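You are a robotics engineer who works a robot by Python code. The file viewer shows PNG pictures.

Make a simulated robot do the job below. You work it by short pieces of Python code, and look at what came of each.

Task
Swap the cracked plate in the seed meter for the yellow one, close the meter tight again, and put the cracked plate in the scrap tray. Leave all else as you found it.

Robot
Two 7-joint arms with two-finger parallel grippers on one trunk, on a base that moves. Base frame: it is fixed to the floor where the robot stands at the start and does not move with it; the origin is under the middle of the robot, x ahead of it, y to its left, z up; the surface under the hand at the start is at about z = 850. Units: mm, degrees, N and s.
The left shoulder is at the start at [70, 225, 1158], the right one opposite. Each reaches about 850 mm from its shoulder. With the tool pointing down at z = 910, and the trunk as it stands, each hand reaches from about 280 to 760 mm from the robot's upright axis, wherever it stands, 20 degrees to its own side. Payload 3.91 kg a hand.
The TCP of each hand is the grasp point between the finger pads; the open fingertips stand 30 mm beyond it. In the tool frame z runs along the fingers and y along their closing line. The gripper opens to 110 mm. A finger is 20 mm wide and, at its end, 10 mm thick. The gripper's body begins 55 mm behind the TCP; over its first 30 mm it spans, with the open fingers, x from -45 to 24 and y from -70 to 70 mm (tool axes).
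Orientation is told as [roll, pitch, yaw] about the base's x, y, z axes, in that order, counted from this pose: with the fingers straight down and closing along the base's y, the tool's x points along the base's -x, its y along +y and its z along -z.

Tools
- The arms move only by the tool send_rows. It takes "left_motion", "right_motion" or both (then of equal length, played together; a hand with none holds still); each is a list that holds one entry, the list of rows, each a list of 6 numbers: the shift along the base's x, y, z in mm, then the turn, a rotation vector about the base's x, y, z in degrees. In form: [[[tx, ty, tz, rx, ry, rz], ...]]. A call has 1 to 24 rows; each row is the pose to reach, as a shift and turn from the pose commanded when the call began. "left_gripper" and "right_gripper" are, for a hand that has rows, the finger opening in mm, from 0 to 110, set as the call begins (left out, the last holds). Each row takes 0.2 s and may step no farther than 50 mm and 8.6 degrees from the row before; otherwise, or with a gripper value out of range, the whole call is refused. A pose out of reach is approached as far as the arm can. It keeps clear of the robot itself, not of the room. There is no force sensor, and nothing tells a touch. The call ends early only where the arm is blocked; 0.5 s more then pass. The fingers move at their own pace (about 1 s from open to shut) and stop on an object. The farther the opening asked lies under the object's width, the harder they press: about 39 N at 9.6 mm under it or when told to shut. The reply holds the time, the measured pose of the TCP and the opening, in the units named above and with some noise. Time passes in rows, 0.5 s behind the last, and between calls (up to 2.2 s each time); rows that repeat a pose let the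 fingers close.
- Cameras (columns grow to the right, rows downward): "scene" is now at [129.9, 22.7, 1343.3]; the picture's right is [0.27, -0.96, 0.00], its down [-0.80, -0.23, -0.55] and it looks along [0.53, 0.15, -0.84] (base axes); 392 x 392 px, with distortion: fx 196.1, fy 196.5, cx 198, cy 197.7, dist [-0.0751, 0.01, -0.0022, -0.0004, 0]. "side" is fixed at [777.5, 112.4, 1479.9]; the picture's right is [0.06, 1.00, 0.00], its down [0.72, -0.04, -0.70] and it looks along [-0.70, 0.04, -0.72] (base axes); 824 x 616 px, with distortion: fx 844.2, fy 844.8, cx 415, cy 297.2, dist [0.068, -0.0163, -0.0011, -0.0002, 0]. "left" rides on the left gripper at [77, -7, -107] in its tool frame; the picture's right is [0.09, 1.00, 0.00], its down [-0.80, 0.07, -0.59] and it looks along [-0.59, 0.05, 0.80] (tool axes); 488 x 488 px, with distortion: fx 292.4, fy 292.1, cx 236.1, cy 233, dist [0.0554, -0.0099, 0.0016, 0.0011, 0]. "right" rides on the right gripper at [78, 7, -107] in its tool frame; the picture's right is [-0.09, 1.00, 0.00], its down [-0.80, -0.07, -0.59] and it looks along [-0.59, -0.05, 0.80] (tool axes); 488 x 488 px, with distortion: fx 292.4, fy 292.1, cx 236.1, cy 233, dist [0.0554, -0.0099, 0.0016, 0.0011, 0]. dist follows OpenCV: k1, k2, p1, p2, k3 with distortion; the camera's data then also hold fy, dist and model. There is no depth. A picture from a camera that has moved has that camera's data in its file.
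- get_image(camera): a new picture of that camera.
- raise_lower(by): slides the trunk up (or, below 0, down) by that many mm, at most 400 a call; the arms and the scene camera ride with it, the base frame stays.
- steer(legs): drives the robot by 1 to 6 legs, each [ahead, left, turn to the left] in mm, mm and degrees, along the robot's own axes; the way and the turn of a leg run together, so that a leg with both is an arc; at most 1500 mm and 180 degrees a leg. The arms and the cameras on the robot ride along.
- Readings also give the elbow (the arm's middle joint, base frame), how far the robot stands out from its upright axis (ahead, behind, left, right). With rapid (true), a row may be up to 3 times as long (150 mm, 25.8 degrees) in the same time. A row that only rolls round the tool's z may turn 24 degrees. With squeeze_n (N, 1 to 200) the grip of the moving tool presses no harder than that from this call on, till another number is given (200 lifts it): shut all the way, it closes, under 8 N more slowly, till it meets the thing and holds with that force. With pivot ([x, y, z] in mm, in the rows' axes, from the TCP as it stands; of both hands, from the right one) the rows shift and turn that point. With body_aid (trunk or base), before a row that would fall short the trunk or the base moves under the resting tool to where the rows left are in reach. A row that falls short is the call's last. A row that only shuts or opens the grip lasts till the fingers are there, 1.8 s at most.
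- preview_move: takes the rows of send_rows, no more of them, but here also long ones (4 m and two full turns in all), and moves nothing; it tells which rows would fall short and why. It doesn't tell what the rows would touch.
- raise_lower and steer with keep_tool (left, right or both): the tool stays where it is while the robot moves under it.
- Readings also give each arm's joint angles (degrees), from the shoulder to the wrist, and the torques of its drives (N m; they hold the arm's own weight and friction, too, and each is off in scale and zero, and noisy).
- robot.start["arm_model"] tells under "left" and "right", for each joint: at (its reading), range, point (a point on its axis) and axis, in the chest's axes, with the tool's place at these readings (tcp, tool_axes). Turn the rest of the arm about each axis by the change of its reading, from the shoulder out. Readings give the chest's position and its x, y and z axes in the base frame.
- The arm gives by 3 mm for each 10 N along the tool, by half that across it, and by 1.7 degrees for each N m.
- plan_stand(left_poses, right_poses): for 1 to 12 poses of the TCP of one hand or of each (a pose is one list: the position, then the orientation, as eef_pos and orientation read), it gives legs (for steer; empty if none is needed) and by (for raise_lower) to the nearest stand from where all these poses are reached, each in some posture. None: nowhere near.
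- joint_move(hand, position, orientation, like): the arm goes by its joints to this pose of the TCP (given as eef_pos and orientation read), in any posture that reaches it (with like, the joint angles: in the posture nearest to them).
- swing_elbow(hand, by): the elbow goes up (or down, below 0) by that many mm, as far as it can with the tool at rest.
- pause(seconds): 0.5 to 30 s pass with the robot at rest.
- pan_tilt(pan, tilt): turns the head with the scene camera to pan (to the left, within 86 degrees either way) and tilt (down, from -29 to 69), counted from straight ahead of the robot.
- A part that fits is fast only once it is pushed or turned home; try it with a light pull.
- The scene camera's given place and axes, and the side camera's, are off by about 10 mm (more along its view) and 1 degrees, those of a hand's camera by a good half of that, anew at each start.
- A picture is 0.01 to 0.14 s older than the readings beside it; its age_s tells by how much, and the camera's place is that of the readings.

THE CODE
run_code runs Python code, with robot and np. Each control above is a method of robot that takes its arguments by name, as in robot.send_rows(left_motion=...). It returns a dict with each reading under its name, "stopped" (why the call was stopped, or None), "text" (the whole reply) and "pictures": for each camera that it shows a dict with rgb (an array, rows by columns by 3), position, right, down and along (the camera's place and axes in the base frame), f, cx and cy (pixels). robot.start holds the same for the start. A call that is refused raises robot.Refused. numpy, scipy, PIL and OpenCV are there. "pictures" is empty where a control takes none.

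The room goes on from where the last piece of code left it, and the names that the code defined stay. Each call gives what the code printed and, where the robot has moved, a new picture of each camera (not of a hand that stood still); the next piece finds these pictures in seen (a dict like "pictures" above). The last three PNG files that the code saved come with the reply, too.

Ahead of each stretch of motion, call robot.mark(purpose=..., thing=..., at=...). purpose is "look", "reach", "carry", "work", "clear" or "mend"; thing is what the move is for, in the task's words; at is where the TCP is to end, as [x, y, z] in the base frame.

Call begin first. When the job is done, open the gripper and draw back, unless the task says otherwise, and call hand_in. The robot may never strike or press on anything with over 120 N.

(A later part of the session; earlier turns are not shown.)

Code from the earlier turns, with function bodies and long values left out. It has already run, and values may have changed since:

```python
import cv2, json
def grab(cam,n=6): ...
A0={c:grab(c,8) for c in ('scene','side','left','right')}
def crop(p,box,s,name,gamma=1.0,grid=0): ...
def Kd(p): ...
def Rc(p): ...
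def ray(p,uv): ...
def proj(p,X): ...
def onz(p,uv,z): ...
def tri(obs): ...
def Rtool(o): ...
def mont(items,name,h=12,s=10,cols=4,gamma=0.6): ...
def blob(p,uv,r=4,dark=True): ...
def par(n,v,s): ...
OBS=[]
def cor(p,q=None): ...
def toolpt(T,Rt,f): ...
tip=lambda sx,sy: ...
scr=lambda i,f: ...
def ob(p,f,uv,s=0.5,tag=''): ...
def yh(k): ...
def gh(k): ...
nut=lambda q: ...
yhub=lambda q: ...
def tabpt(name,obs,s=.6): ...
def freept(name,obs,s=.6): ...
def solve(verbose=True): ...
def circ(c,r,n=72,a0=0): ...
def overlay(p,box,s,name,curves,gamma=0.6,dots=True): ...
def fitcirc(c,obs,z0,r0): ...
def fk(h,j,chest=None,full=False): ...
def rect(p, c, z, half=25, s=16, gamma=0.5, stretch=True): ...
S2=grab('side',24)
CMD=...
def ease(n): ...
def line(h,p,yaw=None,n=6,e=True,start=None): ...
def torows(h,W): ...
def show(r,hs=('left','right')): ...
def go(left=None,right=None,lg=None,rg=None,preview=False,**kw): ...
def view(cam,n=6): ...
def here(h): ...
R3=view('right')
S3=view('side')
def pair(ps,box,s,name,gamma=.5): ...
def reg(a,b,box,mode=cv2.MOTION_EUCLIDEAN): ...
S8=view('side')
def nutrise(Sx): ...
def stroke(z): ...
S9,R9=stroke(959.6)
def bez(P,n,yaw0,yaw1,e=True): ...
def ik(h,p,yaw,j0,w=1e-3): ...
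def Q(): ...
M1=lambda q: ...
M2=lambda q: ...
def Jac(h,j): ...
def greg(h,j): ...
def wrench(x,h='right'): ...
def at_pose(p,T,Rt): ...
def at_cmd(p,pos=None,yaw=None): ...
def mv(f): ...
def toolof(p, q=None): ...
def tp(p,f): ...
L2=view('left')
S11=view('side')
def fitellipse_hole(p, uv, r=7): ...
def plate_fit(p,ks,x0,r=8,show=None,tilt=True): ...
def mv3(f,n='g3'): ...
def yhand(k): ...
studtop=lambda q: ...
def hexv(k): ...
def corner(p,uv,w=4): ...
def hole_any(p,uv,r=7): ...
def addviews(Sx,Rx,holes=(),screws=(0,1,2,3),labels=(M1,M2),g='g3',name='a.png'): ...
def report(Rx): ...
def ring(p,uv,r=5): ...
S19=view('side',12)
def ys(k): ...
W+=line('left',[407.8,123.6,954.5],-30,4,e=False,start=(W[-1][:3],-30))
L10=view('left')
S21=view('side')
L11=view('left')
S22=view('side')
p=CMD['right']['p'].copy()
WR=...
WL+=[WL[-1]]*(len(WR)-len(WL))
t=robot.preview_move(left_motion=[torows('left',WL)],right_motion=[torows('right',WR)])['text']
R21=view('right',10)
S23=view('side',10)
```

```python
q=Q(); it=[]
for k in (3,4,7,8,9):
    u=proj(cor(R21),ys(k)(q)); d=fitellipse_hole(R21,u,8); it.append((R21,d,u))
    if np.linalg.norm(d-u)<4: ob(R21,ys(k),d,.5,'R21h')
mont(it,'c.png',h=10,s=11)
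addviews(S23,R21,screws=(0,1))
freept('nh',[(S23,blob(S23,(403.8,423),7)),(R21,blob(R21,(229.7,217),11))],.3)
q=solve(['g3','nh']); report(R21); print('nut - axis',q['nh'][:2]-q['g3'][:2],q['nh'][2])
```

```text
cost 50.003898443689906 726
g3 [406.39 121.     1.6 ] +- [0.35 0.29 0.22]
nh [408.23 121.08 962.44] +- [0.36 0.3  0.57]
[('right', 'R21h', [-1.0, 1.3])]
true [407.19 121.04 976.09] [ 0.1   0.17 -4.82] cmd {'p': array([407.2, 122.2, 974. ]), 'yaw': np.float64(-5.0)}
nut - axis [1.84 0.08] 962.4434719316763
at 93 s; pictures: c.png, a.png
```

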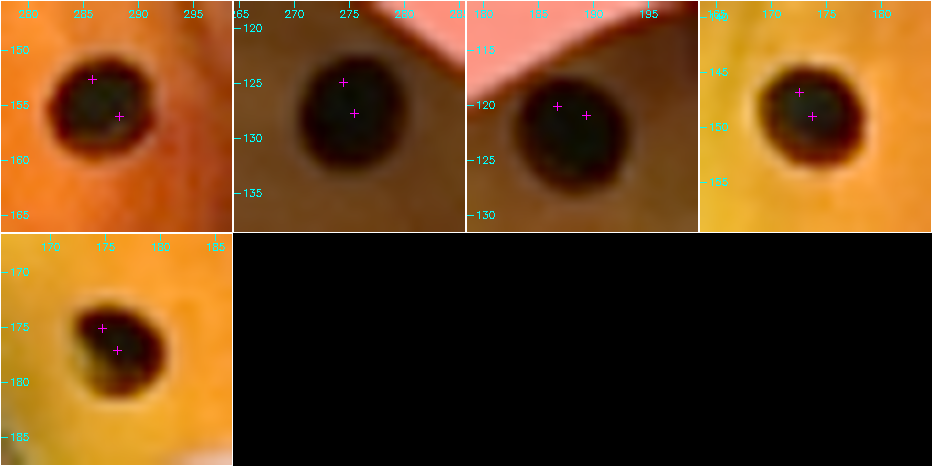

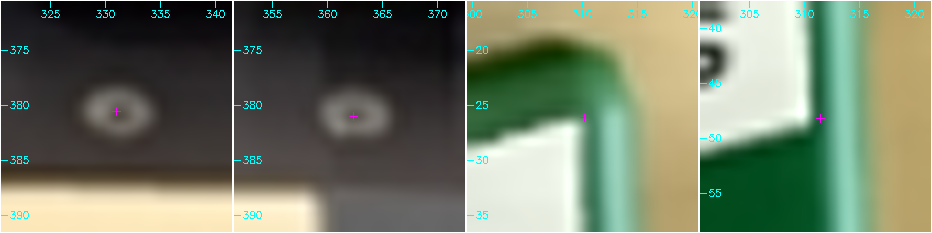

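```python
OBS[:]=[o for o in OBS if not(o[0] is R21 and o[4] in('R21h','lab'))]
for k,uv in zip((3,4,7,8,9),[(286.6,155.3),(275.2,127.8),(188.2,122.7),(173.6,149.1),(176,177.2)]): ob(R21,ys(k),uv,.4,'R21h')
ob(R21,mv3(M1),(310.2,26.1),.5); ob(R21,mv3(M2),(310.6,49),.5)
q=solve(['g3','nh','nutz']); T,Rt=report(R21); print('nut - axis',q['nh'][:2]-q['g3'][:2],q['nh'][2],'nut in tool',Rt.T@(q['nh']-T))
```

```text
cost 44.515433631132794 728
nutz [943.55] +- [0.55]
g3 [406.4  120.99   1.59] +- [0.35 0.29 0.21]
nh [408.11 121.15 962.26] +- [0.35 0.29 0.56]
[]
true [407.04 121.14 975.97] [ 0.15  0.18 -4.84] cmd {'p': array([407.2, 122.2, 974. ]), 'yaw': np.float64(-5.0)}
nut - axis [1.71 0.16] 962.2590277311266 nut in tool [-1.11  0.07 13.7 ]
at 93 s; pictures: none, as the robot has not moved
```

```python
W=line('right',[405.5,122.05,971],-5,2,e=False)
W+=line('right',[405.5,122.05,959.5],-5,5,e=False,start=(W[-1][:3],-5))
r=go(right=W); print(wrench(r)[0])
R22=view('right'); S24=view('side',10)
q=Q()
def nutstate(Sx,guess):
    q=Q(); u=proj(cor(Sx),np.r_[q['g3'][:2],q['nutz'][0]+guess]); b=blob(Sx,u,7)
    g=reg(S19,Sx,(320,545,505,580),cv2.MOTION_TRANSLATION)
    u0=proj(cor(Sx),np.r_[q['g3'][:2],q['nutz'][0]]); u1=proj(cor(Sx),np.r_[q['g3'][:2],q['nutz'][0]+5])
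    rise=(b[1]-g[1]-u0[1])/(u1[1]-u0[1])*5
    print('hole px',b,'du',round(b[0]-u[0],2),'meter shift px',reg(S19,Sx,(320,545,505,580))[:3],'rise',round(rise,2)); return rise
nutstate(S24,5); print(blob(R22,(229.7,217),11))
pair([R21,R22],(160,130,300,280),4.5,'a.png',.45)
pair([S23,S24],(355,400,455,500),6,'b.png',.5)
```

```text
t 94.6 stopped None
  right pos [406.8, 121.0, 962.0] ori [0.2, 0.1, -4.8] gap 30.5 | cmd [405.5  122.05 959.5 ] -5.0
    j [128.3, -11.3, -116.1, 89.9, -54.8, 37.3, -160.8] tq [11.47, 5.15, 4.73, -6.0, -0.11, 0.41, -0.01]
[-0.75  0.64 -4.27]
hole px [404.   432.48] du 0.12 meter shift px [ 0.21 -0.07 -0.02] rise 4.32
[229.65 217.86]
at 95 s; pictures: scene, right, side, a.png, b.png
```

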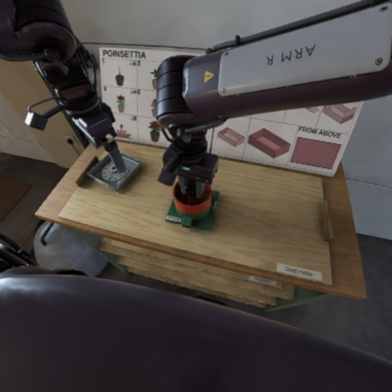

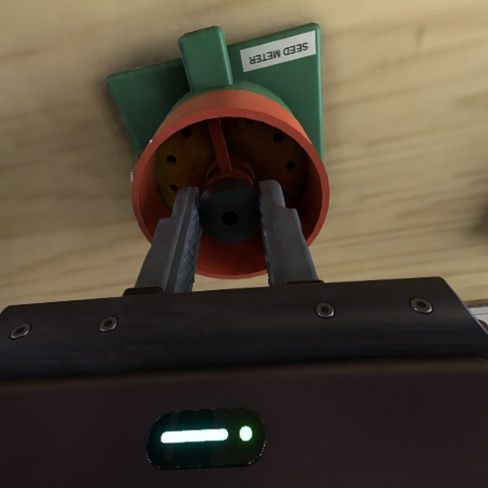

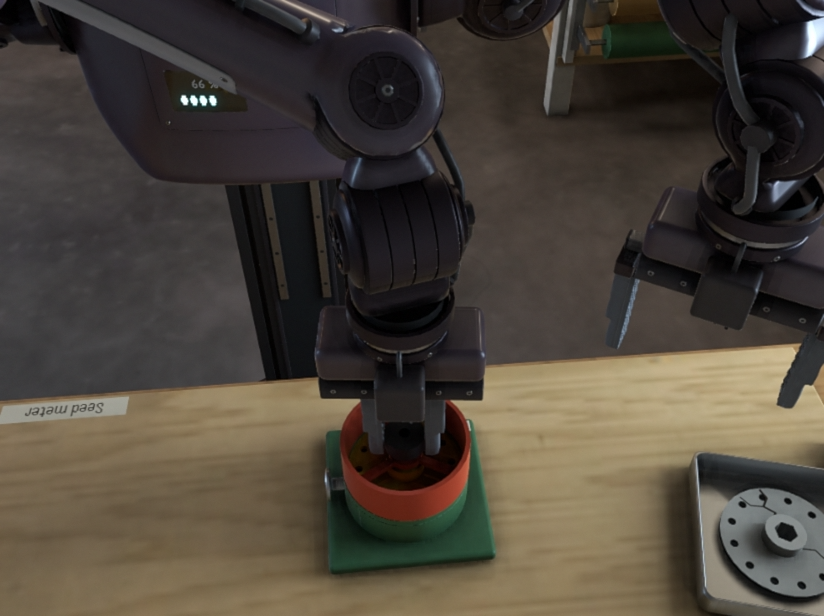

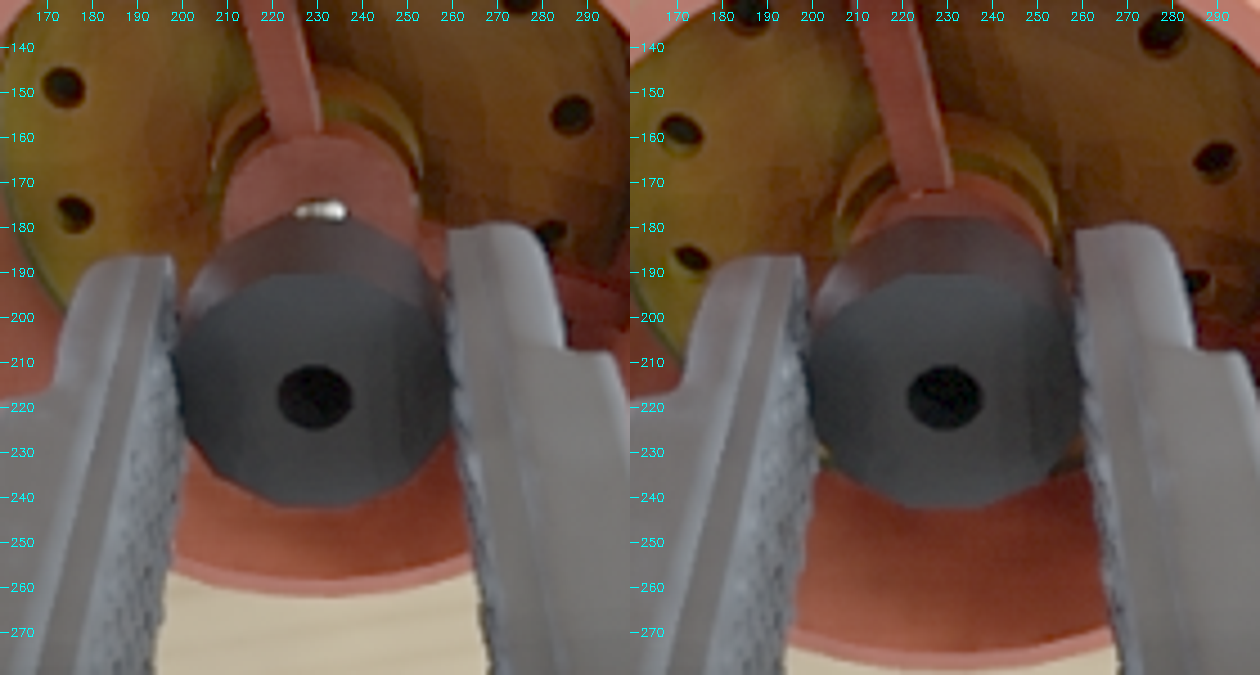

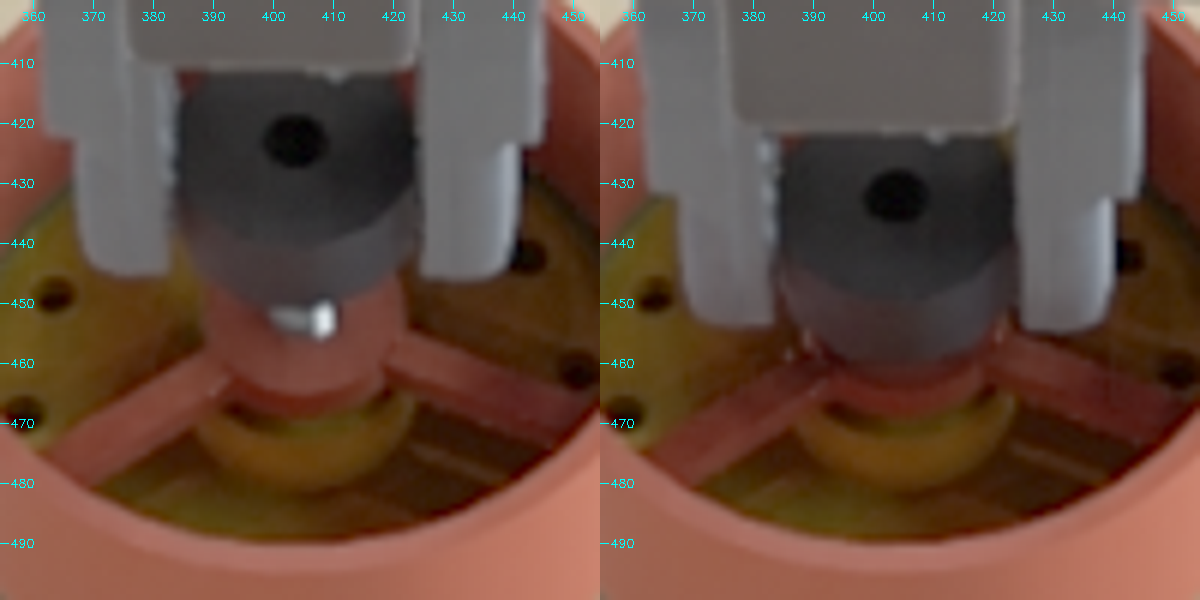

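```python
print('calibration: true rise 3.47, 2.33 ->'); nutstate(S9,3.5); nutstate(S8,2.3)
robot.mark(purpose='work',thing='black nut of the seed meter (screw tight)',at=[406.4,121,958])
CC=np.array([406.7,122.0])
def screwrows(y0,y1,z0,z1,e,n):
    W=[]
    for s in np.arange(1,n+1)/n:
        y=y0+(y1-y0)*s; a=np.radians(y)
        W.append(np.r_[CC-e*np.array([np.cos(a),np.sin(a)]),z0+(z1-z0)*s,y])
    return W
W=screwrows(-5,-335,959.3,957.8,1.1,18)
try: r=go(right=W)
except robot.Refused as ex:
    print(ex); r=go(right=W,rapid=True)
print(wrench(r)[0])
R23=view('right'); S25=view('side',10)
nutstate(S25,4); print(blob(R23,(229.7,217),11))
pair([R22,R23],(160,130,300,280),4.5,'a.png',.45)
pair([S24,S25],(355,400,455,500),6,'b.png',.5)
```

```text
calibration: true rise 3.47, 2.33 ->
hole px [404.23 434.05] du 0.33 meter shift px [0.04 0.17 0.  ] rise 2.61
hole px [404.11 434.94] du 0.17 meter shift px [ 0.07  0.25 -0.01] rise 1.54
t 98.5 stopped None
  right pos [404.7, 120.2, 961.2] ori [0.1, 0.0, 24.9] gap 30.5 | cmd [405.7  121.54 957.8 ] -335.0
    j [116.9, -8.7, -105.2, 85.9, -72.3, 27.8, 160.3] tq [11.1, 2.03, 5.92, -4.36, 0.18, 0.27, 0.05]
[-0.88  1.62 -6.26]
hole px [404.09 433.04] du 0.19 meter shift px [ 0.24 -0.14 -0.03] rise 3.54
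[229.55 217.82]
at 99 s; pictures: scene, right, side, a.png, b.png
```

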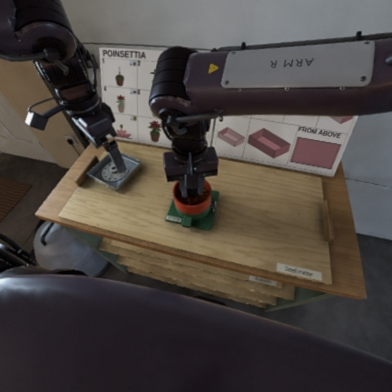

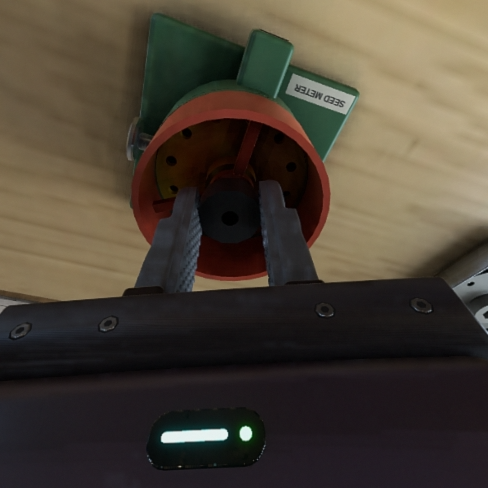

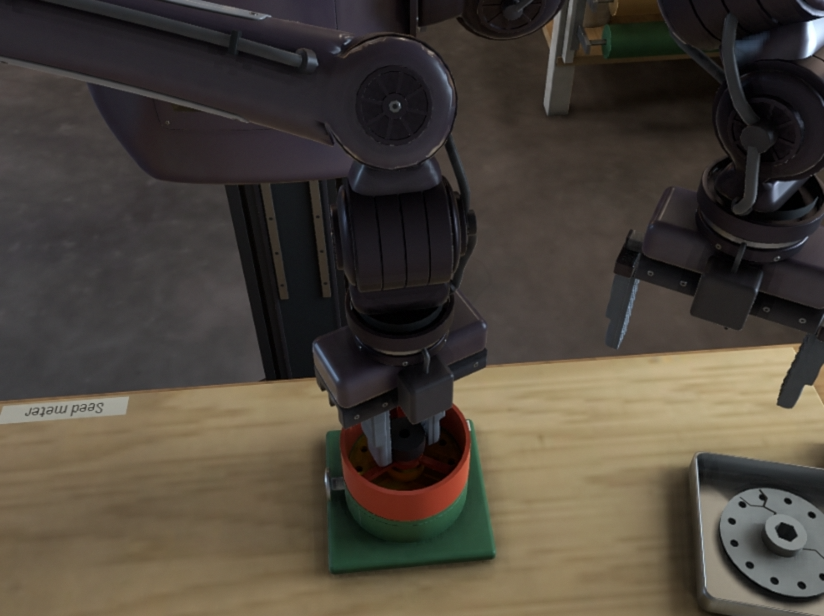

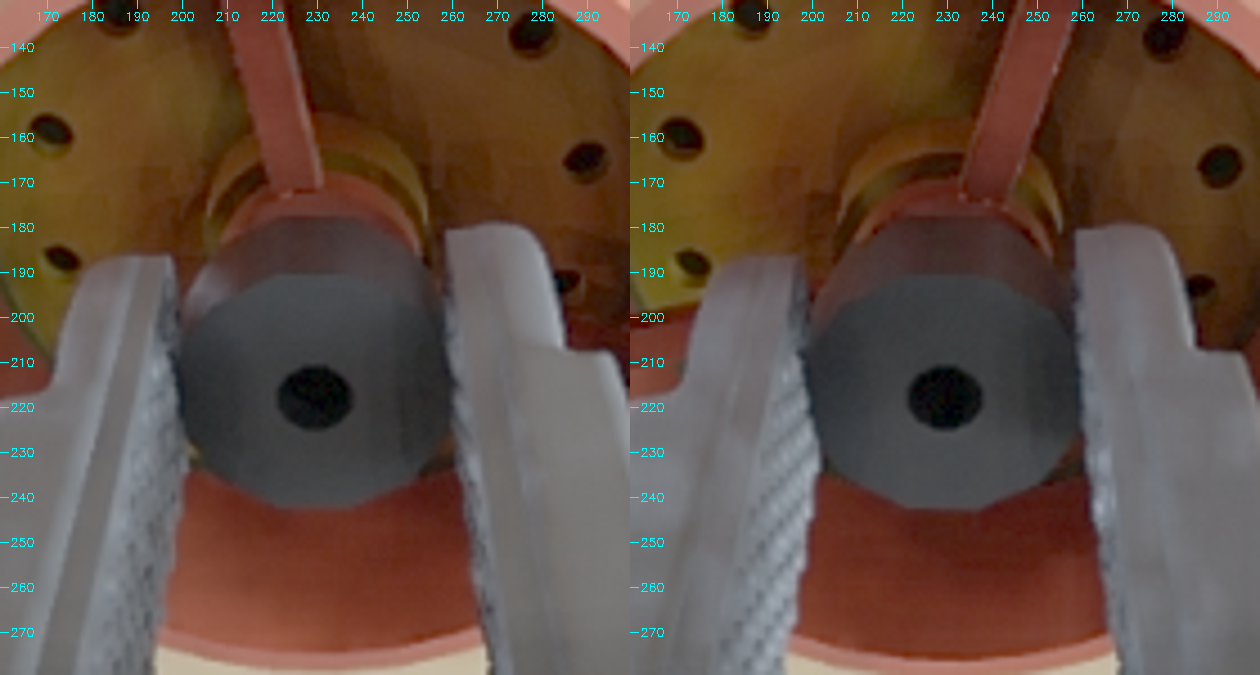

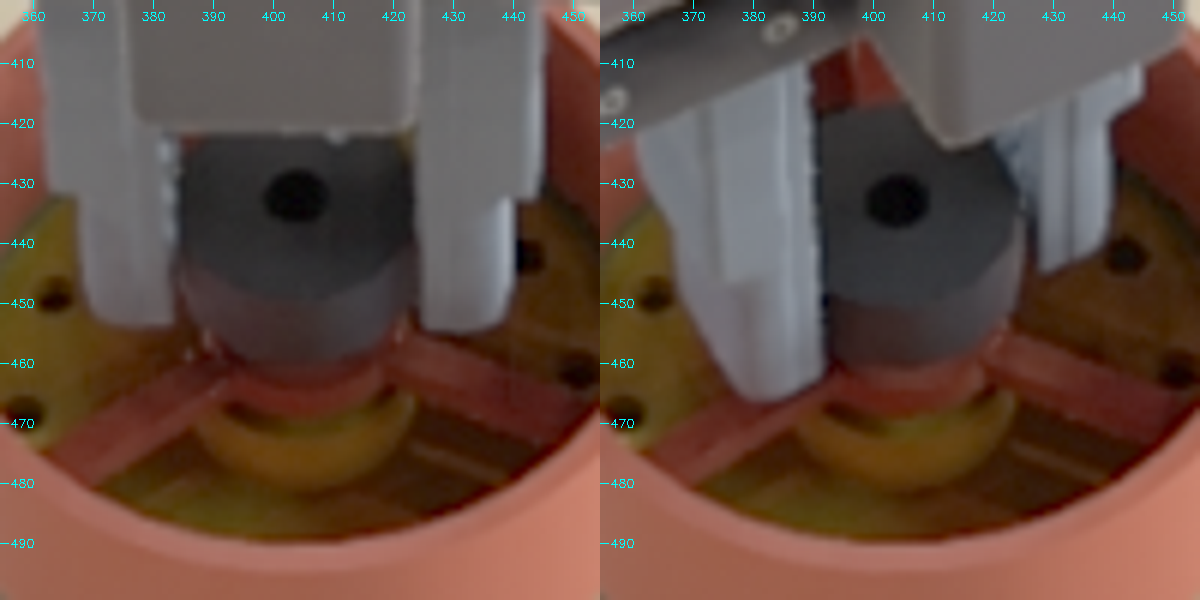

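```python
CC=np.array([406.9,122.1]); rise=4.45
def rewind(rise,yaw=-5):
    n=int(np.ceil(abs(yaw-CMD['right']['yaw'])/22.1))
    return go(right=here('right')+line('right',[*CC,956.9+rise],yaw,n,e=False),rg=42)
for i in range(3):
    rewind(rise)
    r=go(right=here('right')+line('right',[*CC,956.9+rise-1.6],-335,15,e=False),rg=0)
    Sx=view('side',10); Rx=view('right'); m=nutstate(Sx,rise-1.9)+0.83
    print('stroke',i,'rise',m,'force',wrench(r)[0],'j7',r['right_joint torques'][6],blob(Rx,(229.7,217),11))
    if abs(m-(rise-1.146))>0.5 or abs(r['right_joint torques'][6])>0.25: break
    rise-=1.146
pair([R23,Rx],(160,130,300,280),4.5,'a.png',.45)
pair([S25,Sx],(355,400,455,500),6,'b.png',.5)
```

```text
t 102.5 stopped None
  right pos [405.8, 120.7, 962.1] ori [-0.2, 0.0, -4.8] gap 42.6 | cmd [406.9  122.1  961.35] -5.0
    j [134.6, -13.9, -122.2, 91.8, -43.3, 41.4, -154.3] tq [12.77, 6.49, 4.07, -8.54, 0.1, 0.08, -0.03]
t 106.6 stopped None
  right pos [406.4, 120.1, 960.7] ori [-0.1, 0.1, 25.3] gap 28.8 | cmd [406.9  122.1  959.75] -335.0
    j [116.0, -8.8, -104.6, 85.3, -73.4, 27.0, 159.5] tq [13.54, 3.89, 7.23, -6.73, 0.54, 0.15, -0.1]
hole px [404.06 433.84] du 0.13 meter shift px [ 0.24 -0.2  -0.03] rise 2.41
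stroke 0 rise 3.2378295984086805 force [0.69 2.15 0.74] j7 -0.1 [229.36 216.11]
t 110.9 stopped None
  right pos [404.6, 120.4, 961.9] ori [0.0, -0.1, -4.7] gap 42.8 | cmd [406.9 122.1 960.2] -5.0
    j [135.3, -14.3, -122.8, 92.0, -42.1, 41.7, -153.7] tq [11.84, 6.61, 3.98, -8.61, -0.05, 0.1, 0.03]
t 115.0 stopped None
  right pos [406.7, 120.5, 960.4] ori [-0.2, 0.0, 24.9] gap 30.5 | cmd [406.9 122.1 958.6] -335.0
    j [114.3, -8.4, -102.8, 84.9, -75.8, 25.2, 158.9] tq [12.98, 3.38, 6.58, -6.86, 0.53, -0.34, -0.02]
hole px [404.13 434.9 ] du 0.18 meter shift px [ 0.23 -0.23 -0.04] rise 0.99
stroke 1 rise 1.816692804115078 force [ 3.52  2.41 -2.23] j7 -0.02 [229.63 217.11]
t 118.9 stopped None
  right pos [406.7, 121.5, 961.1] ori [-0.1, 0.0, -4.6] gap 42.6 | cmd [406.9  122.1  959.06] -5.0
    j [134.7, -14.1, -122.7, 91.9, -42.5, 41.3, -154.1] tq [12.5, 7.18, 4.17, -8.0, -0.01, 0.11, 0.02]
t 123.1 stopped None
  right pos [406.2, 119.9, 957.8] ori [0.0, 0.0, 25.0] gap 30.5 | cmd [406.9  122.1  957.46] -335.0
    j [116.5, -8.6, -105.2, 85.9, -72.4, 27.2, 160.3] tq [13.04, 4.33, 6.93, -5.25, -0.4, 0.43, 0.09]
hole px [404.04 435.68] du 0.07 meter shift px [ 0.27 -0.3  -0.  ] rise -0.11
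stroke 2 rise 0.7155030610255466 force [-0.07 -0.85  0.82] j7 0.09 [229.31 215.18]
at 123 s; pictures: scene, side, a.png, b.png
```

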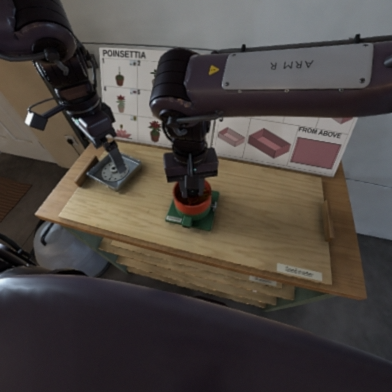

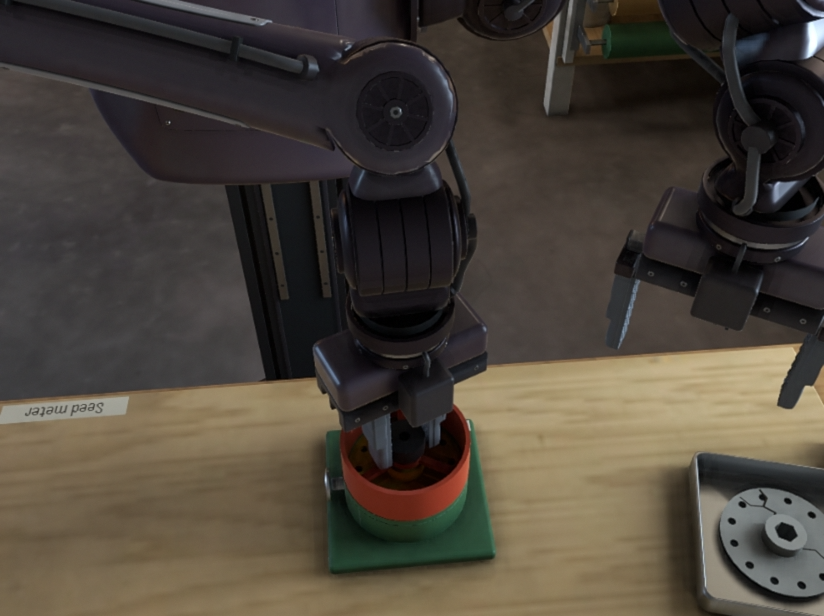

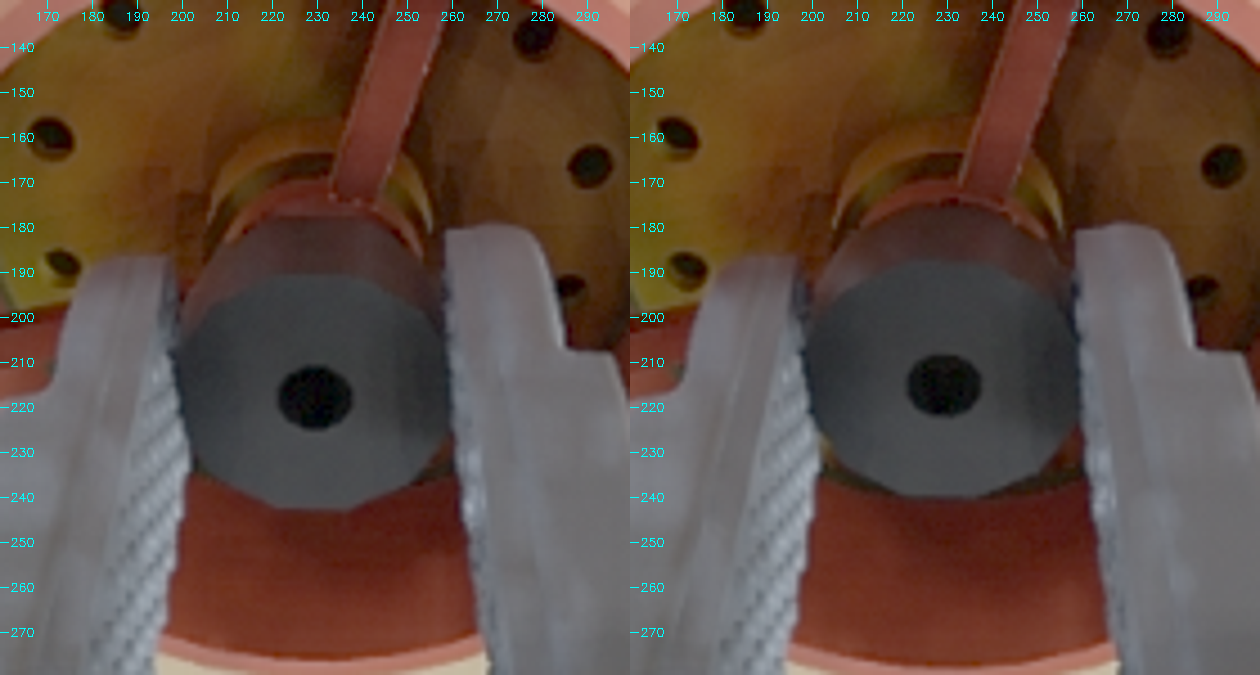

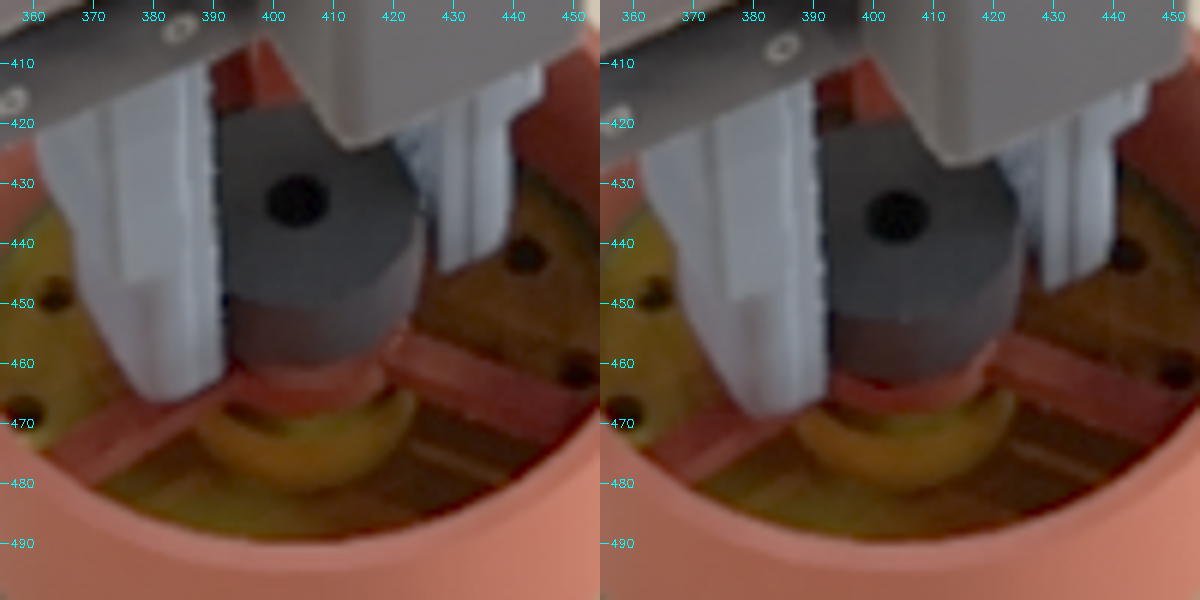

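```python
rewind(0.6,-35)
def tighten(dy,z,close=False):
    y=CMD['right']['yaw']-dy; n=max(2,int(np.ceil(dy/15)))
    W=(here('right') if close else [])+line('right',[*CC,z],y,n,e=False)
    r=go(right=W,rg=0 if close else None)
    Sx=view('side',6); g=reg(S19,Sx,(320,545,505,580))
    lag=(r['right_orientation'][2]-y+180)%360-180
    print('>> yaw',y,'j7',r['right_joint torques'][6],'lag',round(lag,1),'meter',g[:3],'force',wrench(r)[0])
    return r['right_joint torques'][6],g[2],Sx
tq,rot,Sx=tighten(110,955.3,True)
k=0
while tq<0.22 and abs(rot)<0.4 and k<7:
    tq,rot,Sx=tighten(25,955.0); k+=1
Rx=view('right')
pair([R3,Rx],(160,130,300,280),4.5,'a.png',.45)
```

```text
t 126.7 stopped None
  right pos [405.7, 119.4, 957.9] ori [-0.2, -0.2, -34.8] gap 42.6 | cmd [406.9 122.1 957.5] -35.0
    j [133.8, -14.1, -122.1, 91.6, -44.0, 40.8, -124.8] tq [12.47, 6.07, 4.23, -8.25, 0.03, 0.07, 0.01]
t 129.6 stopped None
  right pos [406.8, 120.6, 958.3] ori [-0.1, -0.1, -144.7] gap 30.4 | cmd [406.9 122.1 955.3] -145.0
    j [117.3, -9.0, -106.4, 85.9, -70.8, 28.3, -29.4] tq [11.97, 3.15, 6.57, -5.69, 0.14, 0.36, 0.22]
>> yaw -145.0 j7 0.22 lag 0.3 meter [ 0.17 -0.31 -0.02] force [-1.05  1.41 -2.31]
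at 130 s; pictures: scene, right, side, a.png
```

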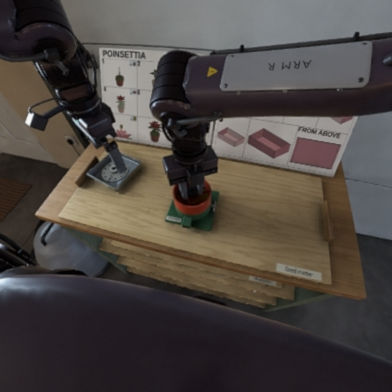

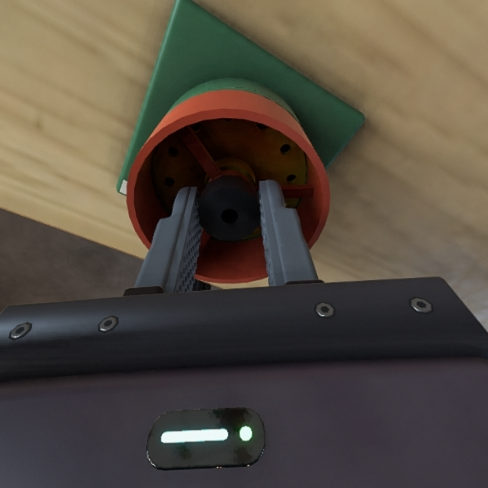

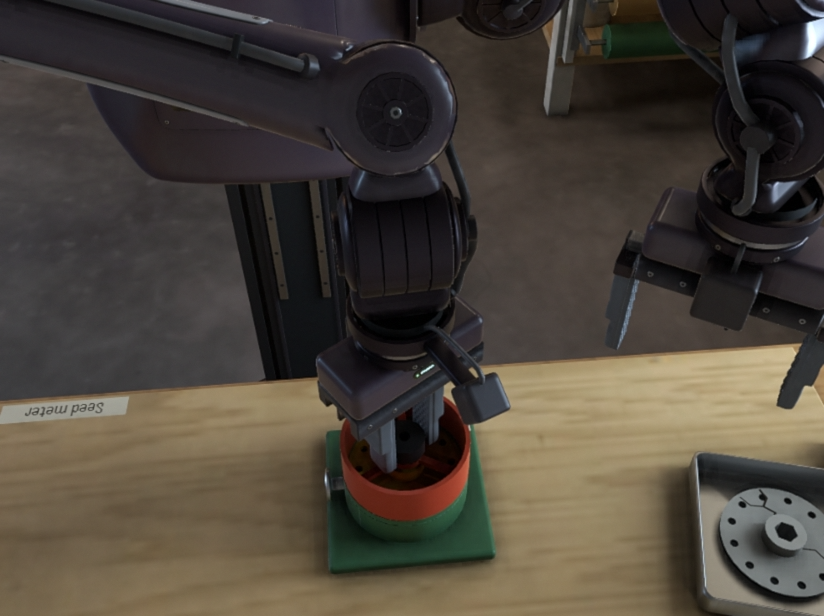

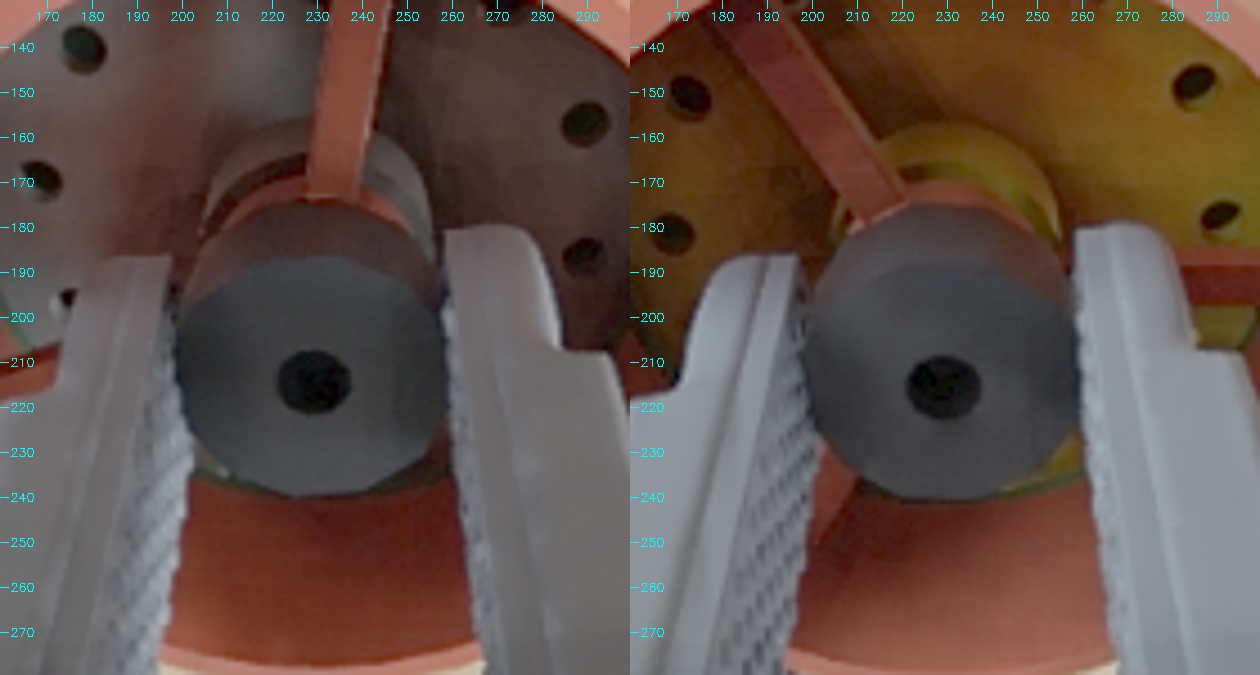

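```python
k=0
while tq<0.45 and abs(rot)<0.4 and k<5:
    tq,rot,Sx=tighten(15,953.5); k+=1
Rx=view('right')
pair([R3,Rx],(160,130,300,280),4.5,'a.png',.45)
```

```text
t 130.3 stopped None
  right pos [406.4, 120.4, 957.9] ori [0.1, 0.0, -160.1] gap 29.8 | cmd [406.9 122.1 953.5] -160.0
    j [117.8, -9.1, -106.8, 86.2, -70.3, 28.6, -13.5] tq [11.05, 3.24, 5.86, -4.86, 0.29, 0.19, 0.11]
>> yaw -160.0 j7 0.11 lag -0.1 meter [ 0.2  -0.33 -0.02] force [ 0.18  1.52 -5.9 ]
t 131.1 stopped None
  right pos [405.8, 120.0, 957.4] ori [0.0, 0.1, -174.7] gap 28.8 | cmd [406.9 122.1 953.5] -175.0
    j [117.0, -8.9, -106.3, 86.0, -71.0, 27.8, 0.6] tq [11.87, 3.84, 5.67, -5.39, 0.02, 0.01, 0.28]
>> yaw -175.0 j7 0.28 lag 0.3 meter [ 0.2  -0.34 -0.01] force [ 1.59  0.9  -4.33]
t 131.9 stopped None
  right pos [405.8, 120.2, 957.4] ori [0.0, 0.0, 170.5] gap 28.5 | cmd [406.9 122.1 953.5] -190.0
    j [117.6, -9.0, -106.7, 86.1, -70.4, 28.5, 15.6] tq [11.67, 4.79, 4.44, -5.58, -0.78, -0.23, 0.32]
>> yaw -190.0 j7 0.32 lag 0.5 meter [ 0.22 -0.33 -0.01] force [ 2.39 -2.11 -4.88]
t 132.7 stopped None
  right pos [405.9, 120.4, 957.3] ori [0.0, -0.2, 155.4] gap 28.5 | cmd [406.9 122.1 953.5] -205.0
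    j [118.2, -9.2, -107.3, 86.2, -69.6, 29.1, 31.1] tq [11.51, 3.24, 4.69, -5.82, -0.31, -0.16, 0.41]
>> yaw -205.0 j7 0.41 lag 0.4 meter [ 0.21 -0.33 -0.01] force [ 1.76 -0.14 -6.15]
t 133.5 stopped None
  right pos [405.7, 121.7, 955.9] ori [0.0, -0.2, 140.6] gap 28.4 | cmd [406.9 122.1 953.5] -220.0
    j [117.4, -9.0, -106.6, 86.0, -70.5, 28.4, 45.3] tq [11.44, 3.84, 5.35, -6.07, -0.19, -0.14, 0.51]
>> yaw -220.0 j7 0.51 lag 0.6 meter [ 0.2  -0.32 -0.  ] force [ 1.37  0.56 -4.68]
at 133 s; pictures: scene, right, side, a.png
```

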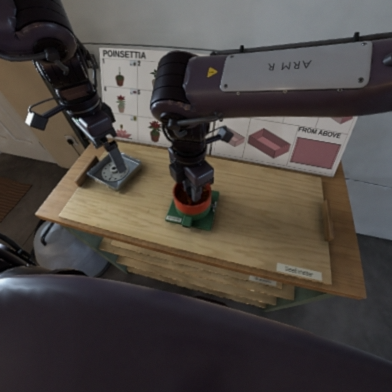

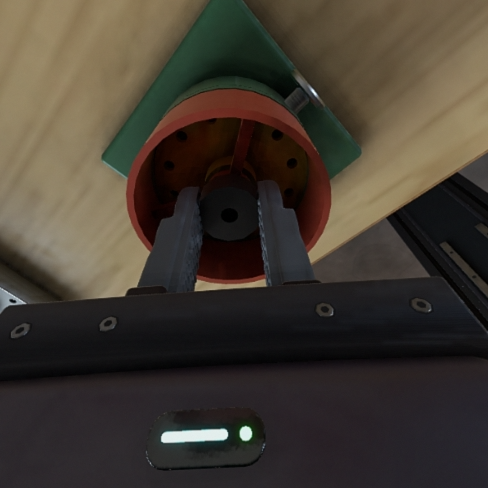

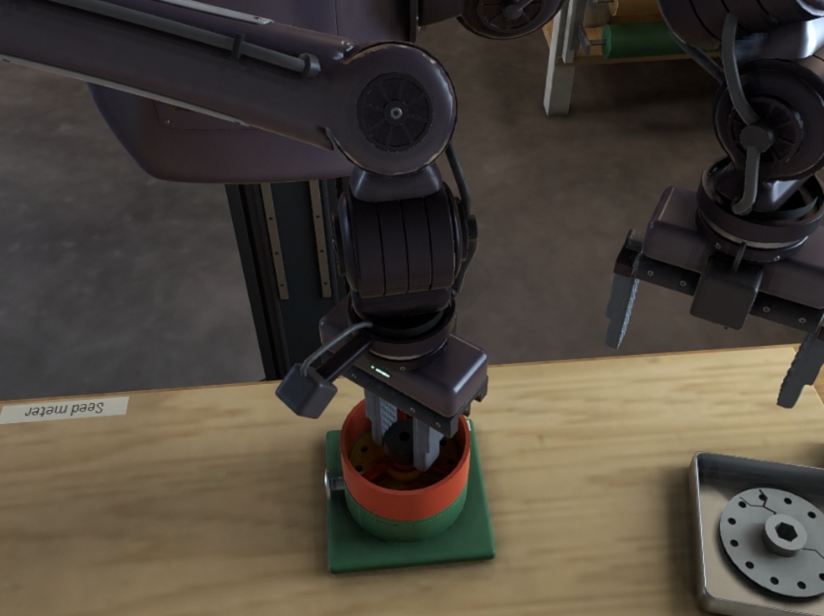

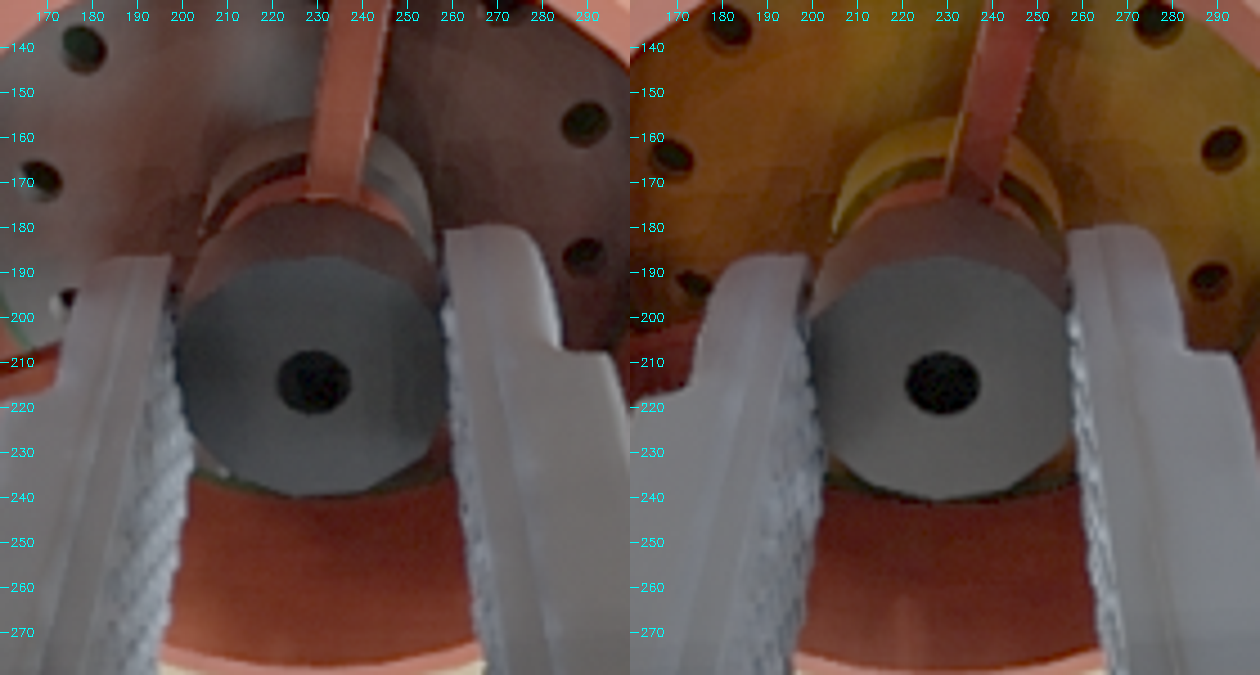

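```python
k=0; prev=tq
while tq<0.72 and abs(rot)<0.4 and k<3:
    tq,rot,Sx=tighten(15,952.5); k+=1
    if tq<prev-0.05: break
    prev=tq
Ry=view('right')
pair([Rx,Ry],(160,130,300,280),4.5,'a.png',.45)
pair([S3,Sx],(335,400,475,545),4.5,'b.png',.5)
```

```text
t 134.3 stopped None
  right pos [405.8, 121.8, 955.8] ori [-0.1, -0.2, 125.8] gap 28.4 | cmd [406.9 122.1 952.5] -235.0
    j [118.1, -9.1, -107.2, 86.3, -69.5, 28.9, 60.7] tq [10.87, 2.79, 4.59, -4.57, -0.33, 0.21, 0.55]
>> yaw -235.0 j7 0.55 lag 0.8 meter [ 0.2  -0.33  0.01] force [ 0.13  0.21 -7.34]
t 135.1 stopped None
  right pos [405.9, 122.0, 955.8] ori [-0.2, -0.1, 111.2] gap 28.4 | cmd [406.9 122.1 952.5] -250.0
    j [117.4, -8.9, -106.4, 86.2, -70.5, 28.1, 75.0] tq [10.37, 2.67, 4.92, -5.16, -0.37, 0.47, 0.67]
>> yaw -250.0 j7 0.67 lag 1.2 meter [ 0.17 -0.34  0.02] force [-0.26  0.35 -6.55]
t 135.8 stopped None
  right pos [406.1, 122.2, 955.7] ori [-0.2, -0.3, 96.1] gap 28.4 | cmd [406.9 122.1 952.5] -265.0
    j [117.7, -9.0, -106.8, 86.3, -70.0, 28.3, 90.4] tq [10.33, 3.37, 5.03, -4.64, -0.36, 0.37, 0.72]
>> yaw -265.0 j7 0.72 lag 1.1 meter [ 0.17 -0.35  0.01] force [ 0.49  0.3  -6.73]
at 136 s; pictures: scene, right, side, a.png, b.png
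```

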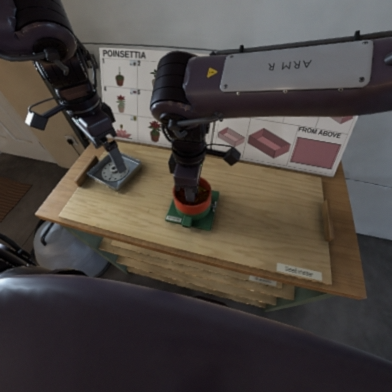

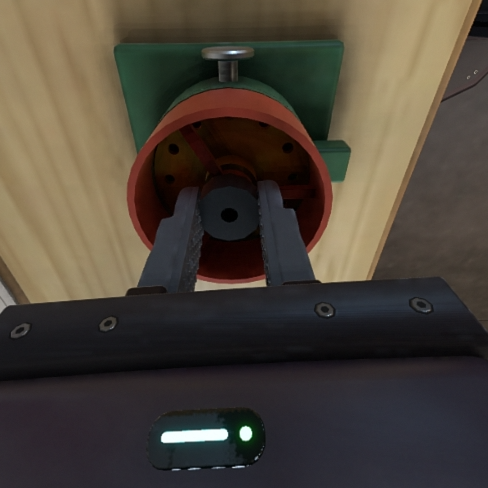

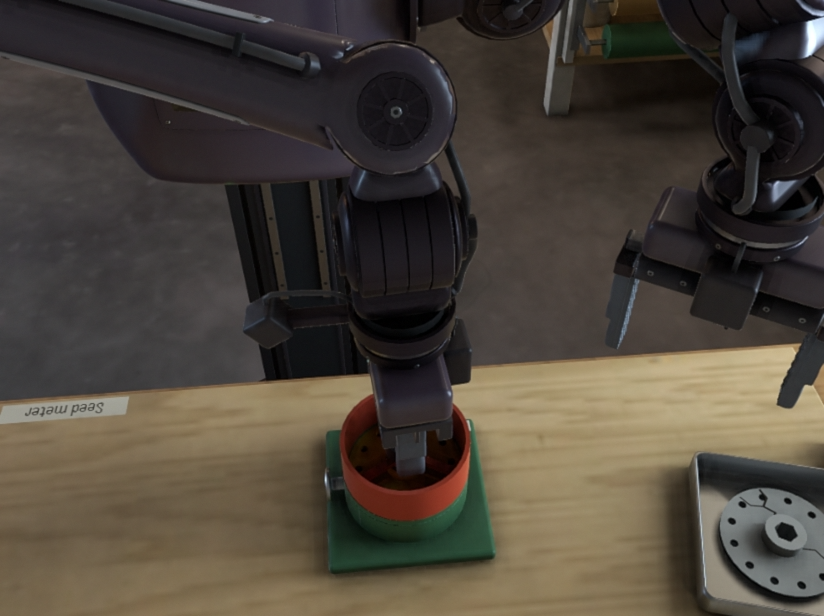

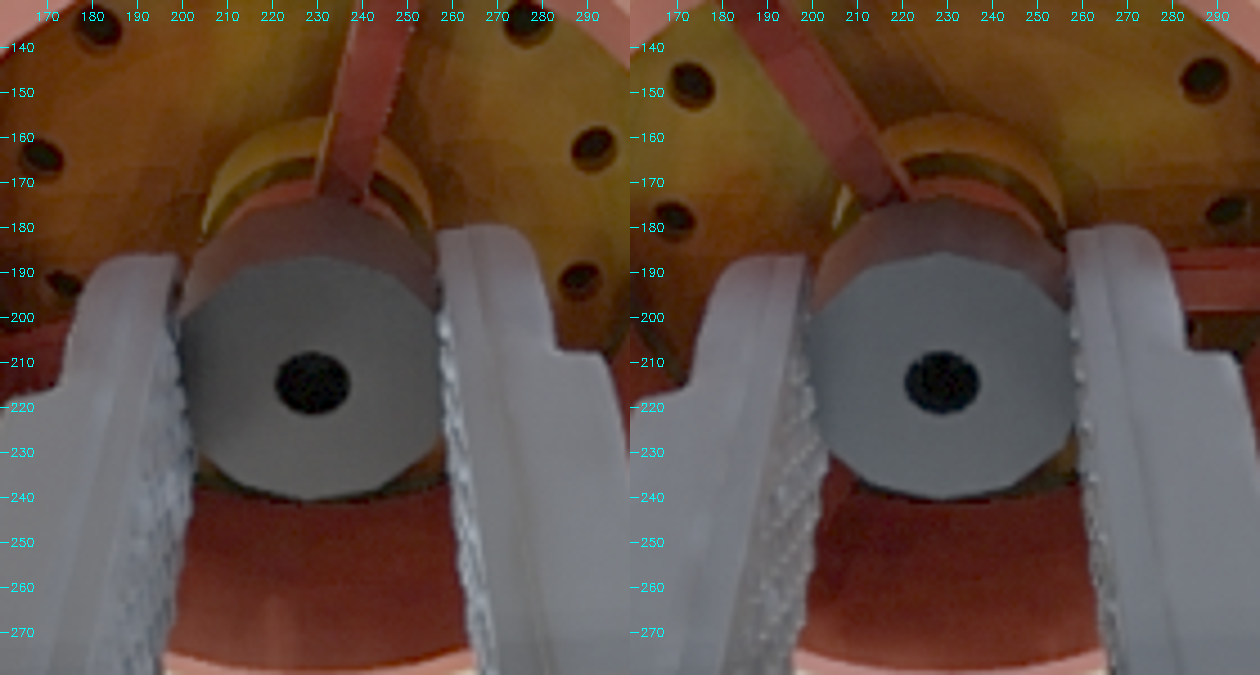

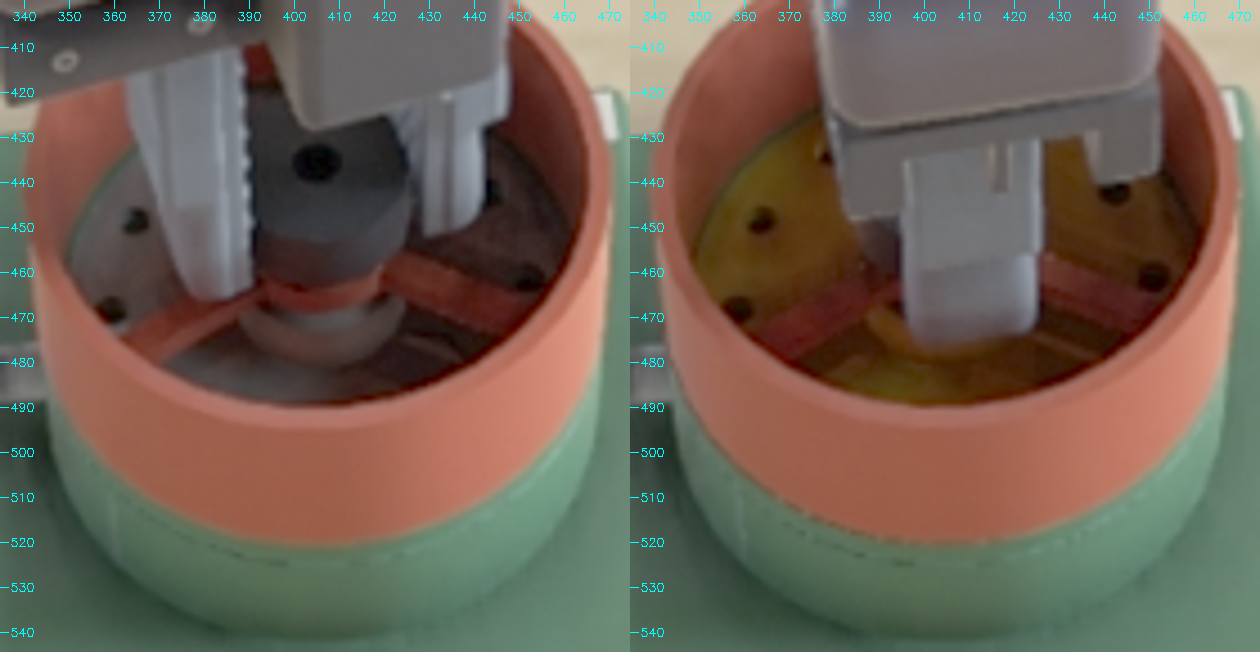

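```python
robot.mark(purpose='clear',thing='black nut of the seed meter',at=[385,-50,1060])
y=CMD['right']['yaw']; p=CMD['right']['p']+[0,0,3]
WR=[np.r_[p,y]]*4+line('right',p+[0,0,30],y,2,e=False,start=(p,y))
WR+=bez([WR[-1][:3],WR[-1][:3]+[0,0,55],[385,-50,1060]],8,y,y)
t=robot.preview_move(right_motion=[torows('right',WR)])['text']; print(t)
assert 'every row' in t
r=go(right=WR,rg=46)
SF=view('side',16); CF=view('scene',6); LF=view('left')
print('nut hole px',blob(SF,(404.3,436),7),'start',blob(S2,(405,436),7),'meter shift',reg(S2,SF,(320,495,505,580)),reg(S2,SF,(335,380,475,410),cv2.MOTION_TRANSLATION))
pair([S2,SF],(320,380,500,580),3.5,'a.png',.5)
pair([A0['scene'],CF],(70,130,340,290),2.4,'b.png',.8)
print('tray shift',reg(S2,SF,(680,440,730,616),cv2.MOTION_TRANSLATION))
```

```text
every row is in reach
t 139.0 stopped None
  right pos [384.4, -52.7, 1060.7] ori [0.1, -0.1, 95.1] gap 45.6 | cmd [ 385.  -50. 1060.] -265.0
    j [140.4, 22.6, -111.7, 115.5, -68.8, 41.1, 86.7] tq [10.71, 0.68, 5.4, -8.16, -0.13, 0.11, -0.05]
nut hole px [404.05 436.  ] start [405.11 435.93] meter shift [-0.54 -0.   -0.45  0.99] [-0.54 -0.28  0.    0.99]
tray shift [-0.41  0.04  0.    0.91]
at 139 s; pictures: scene, right, side, a.png, b.png
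```

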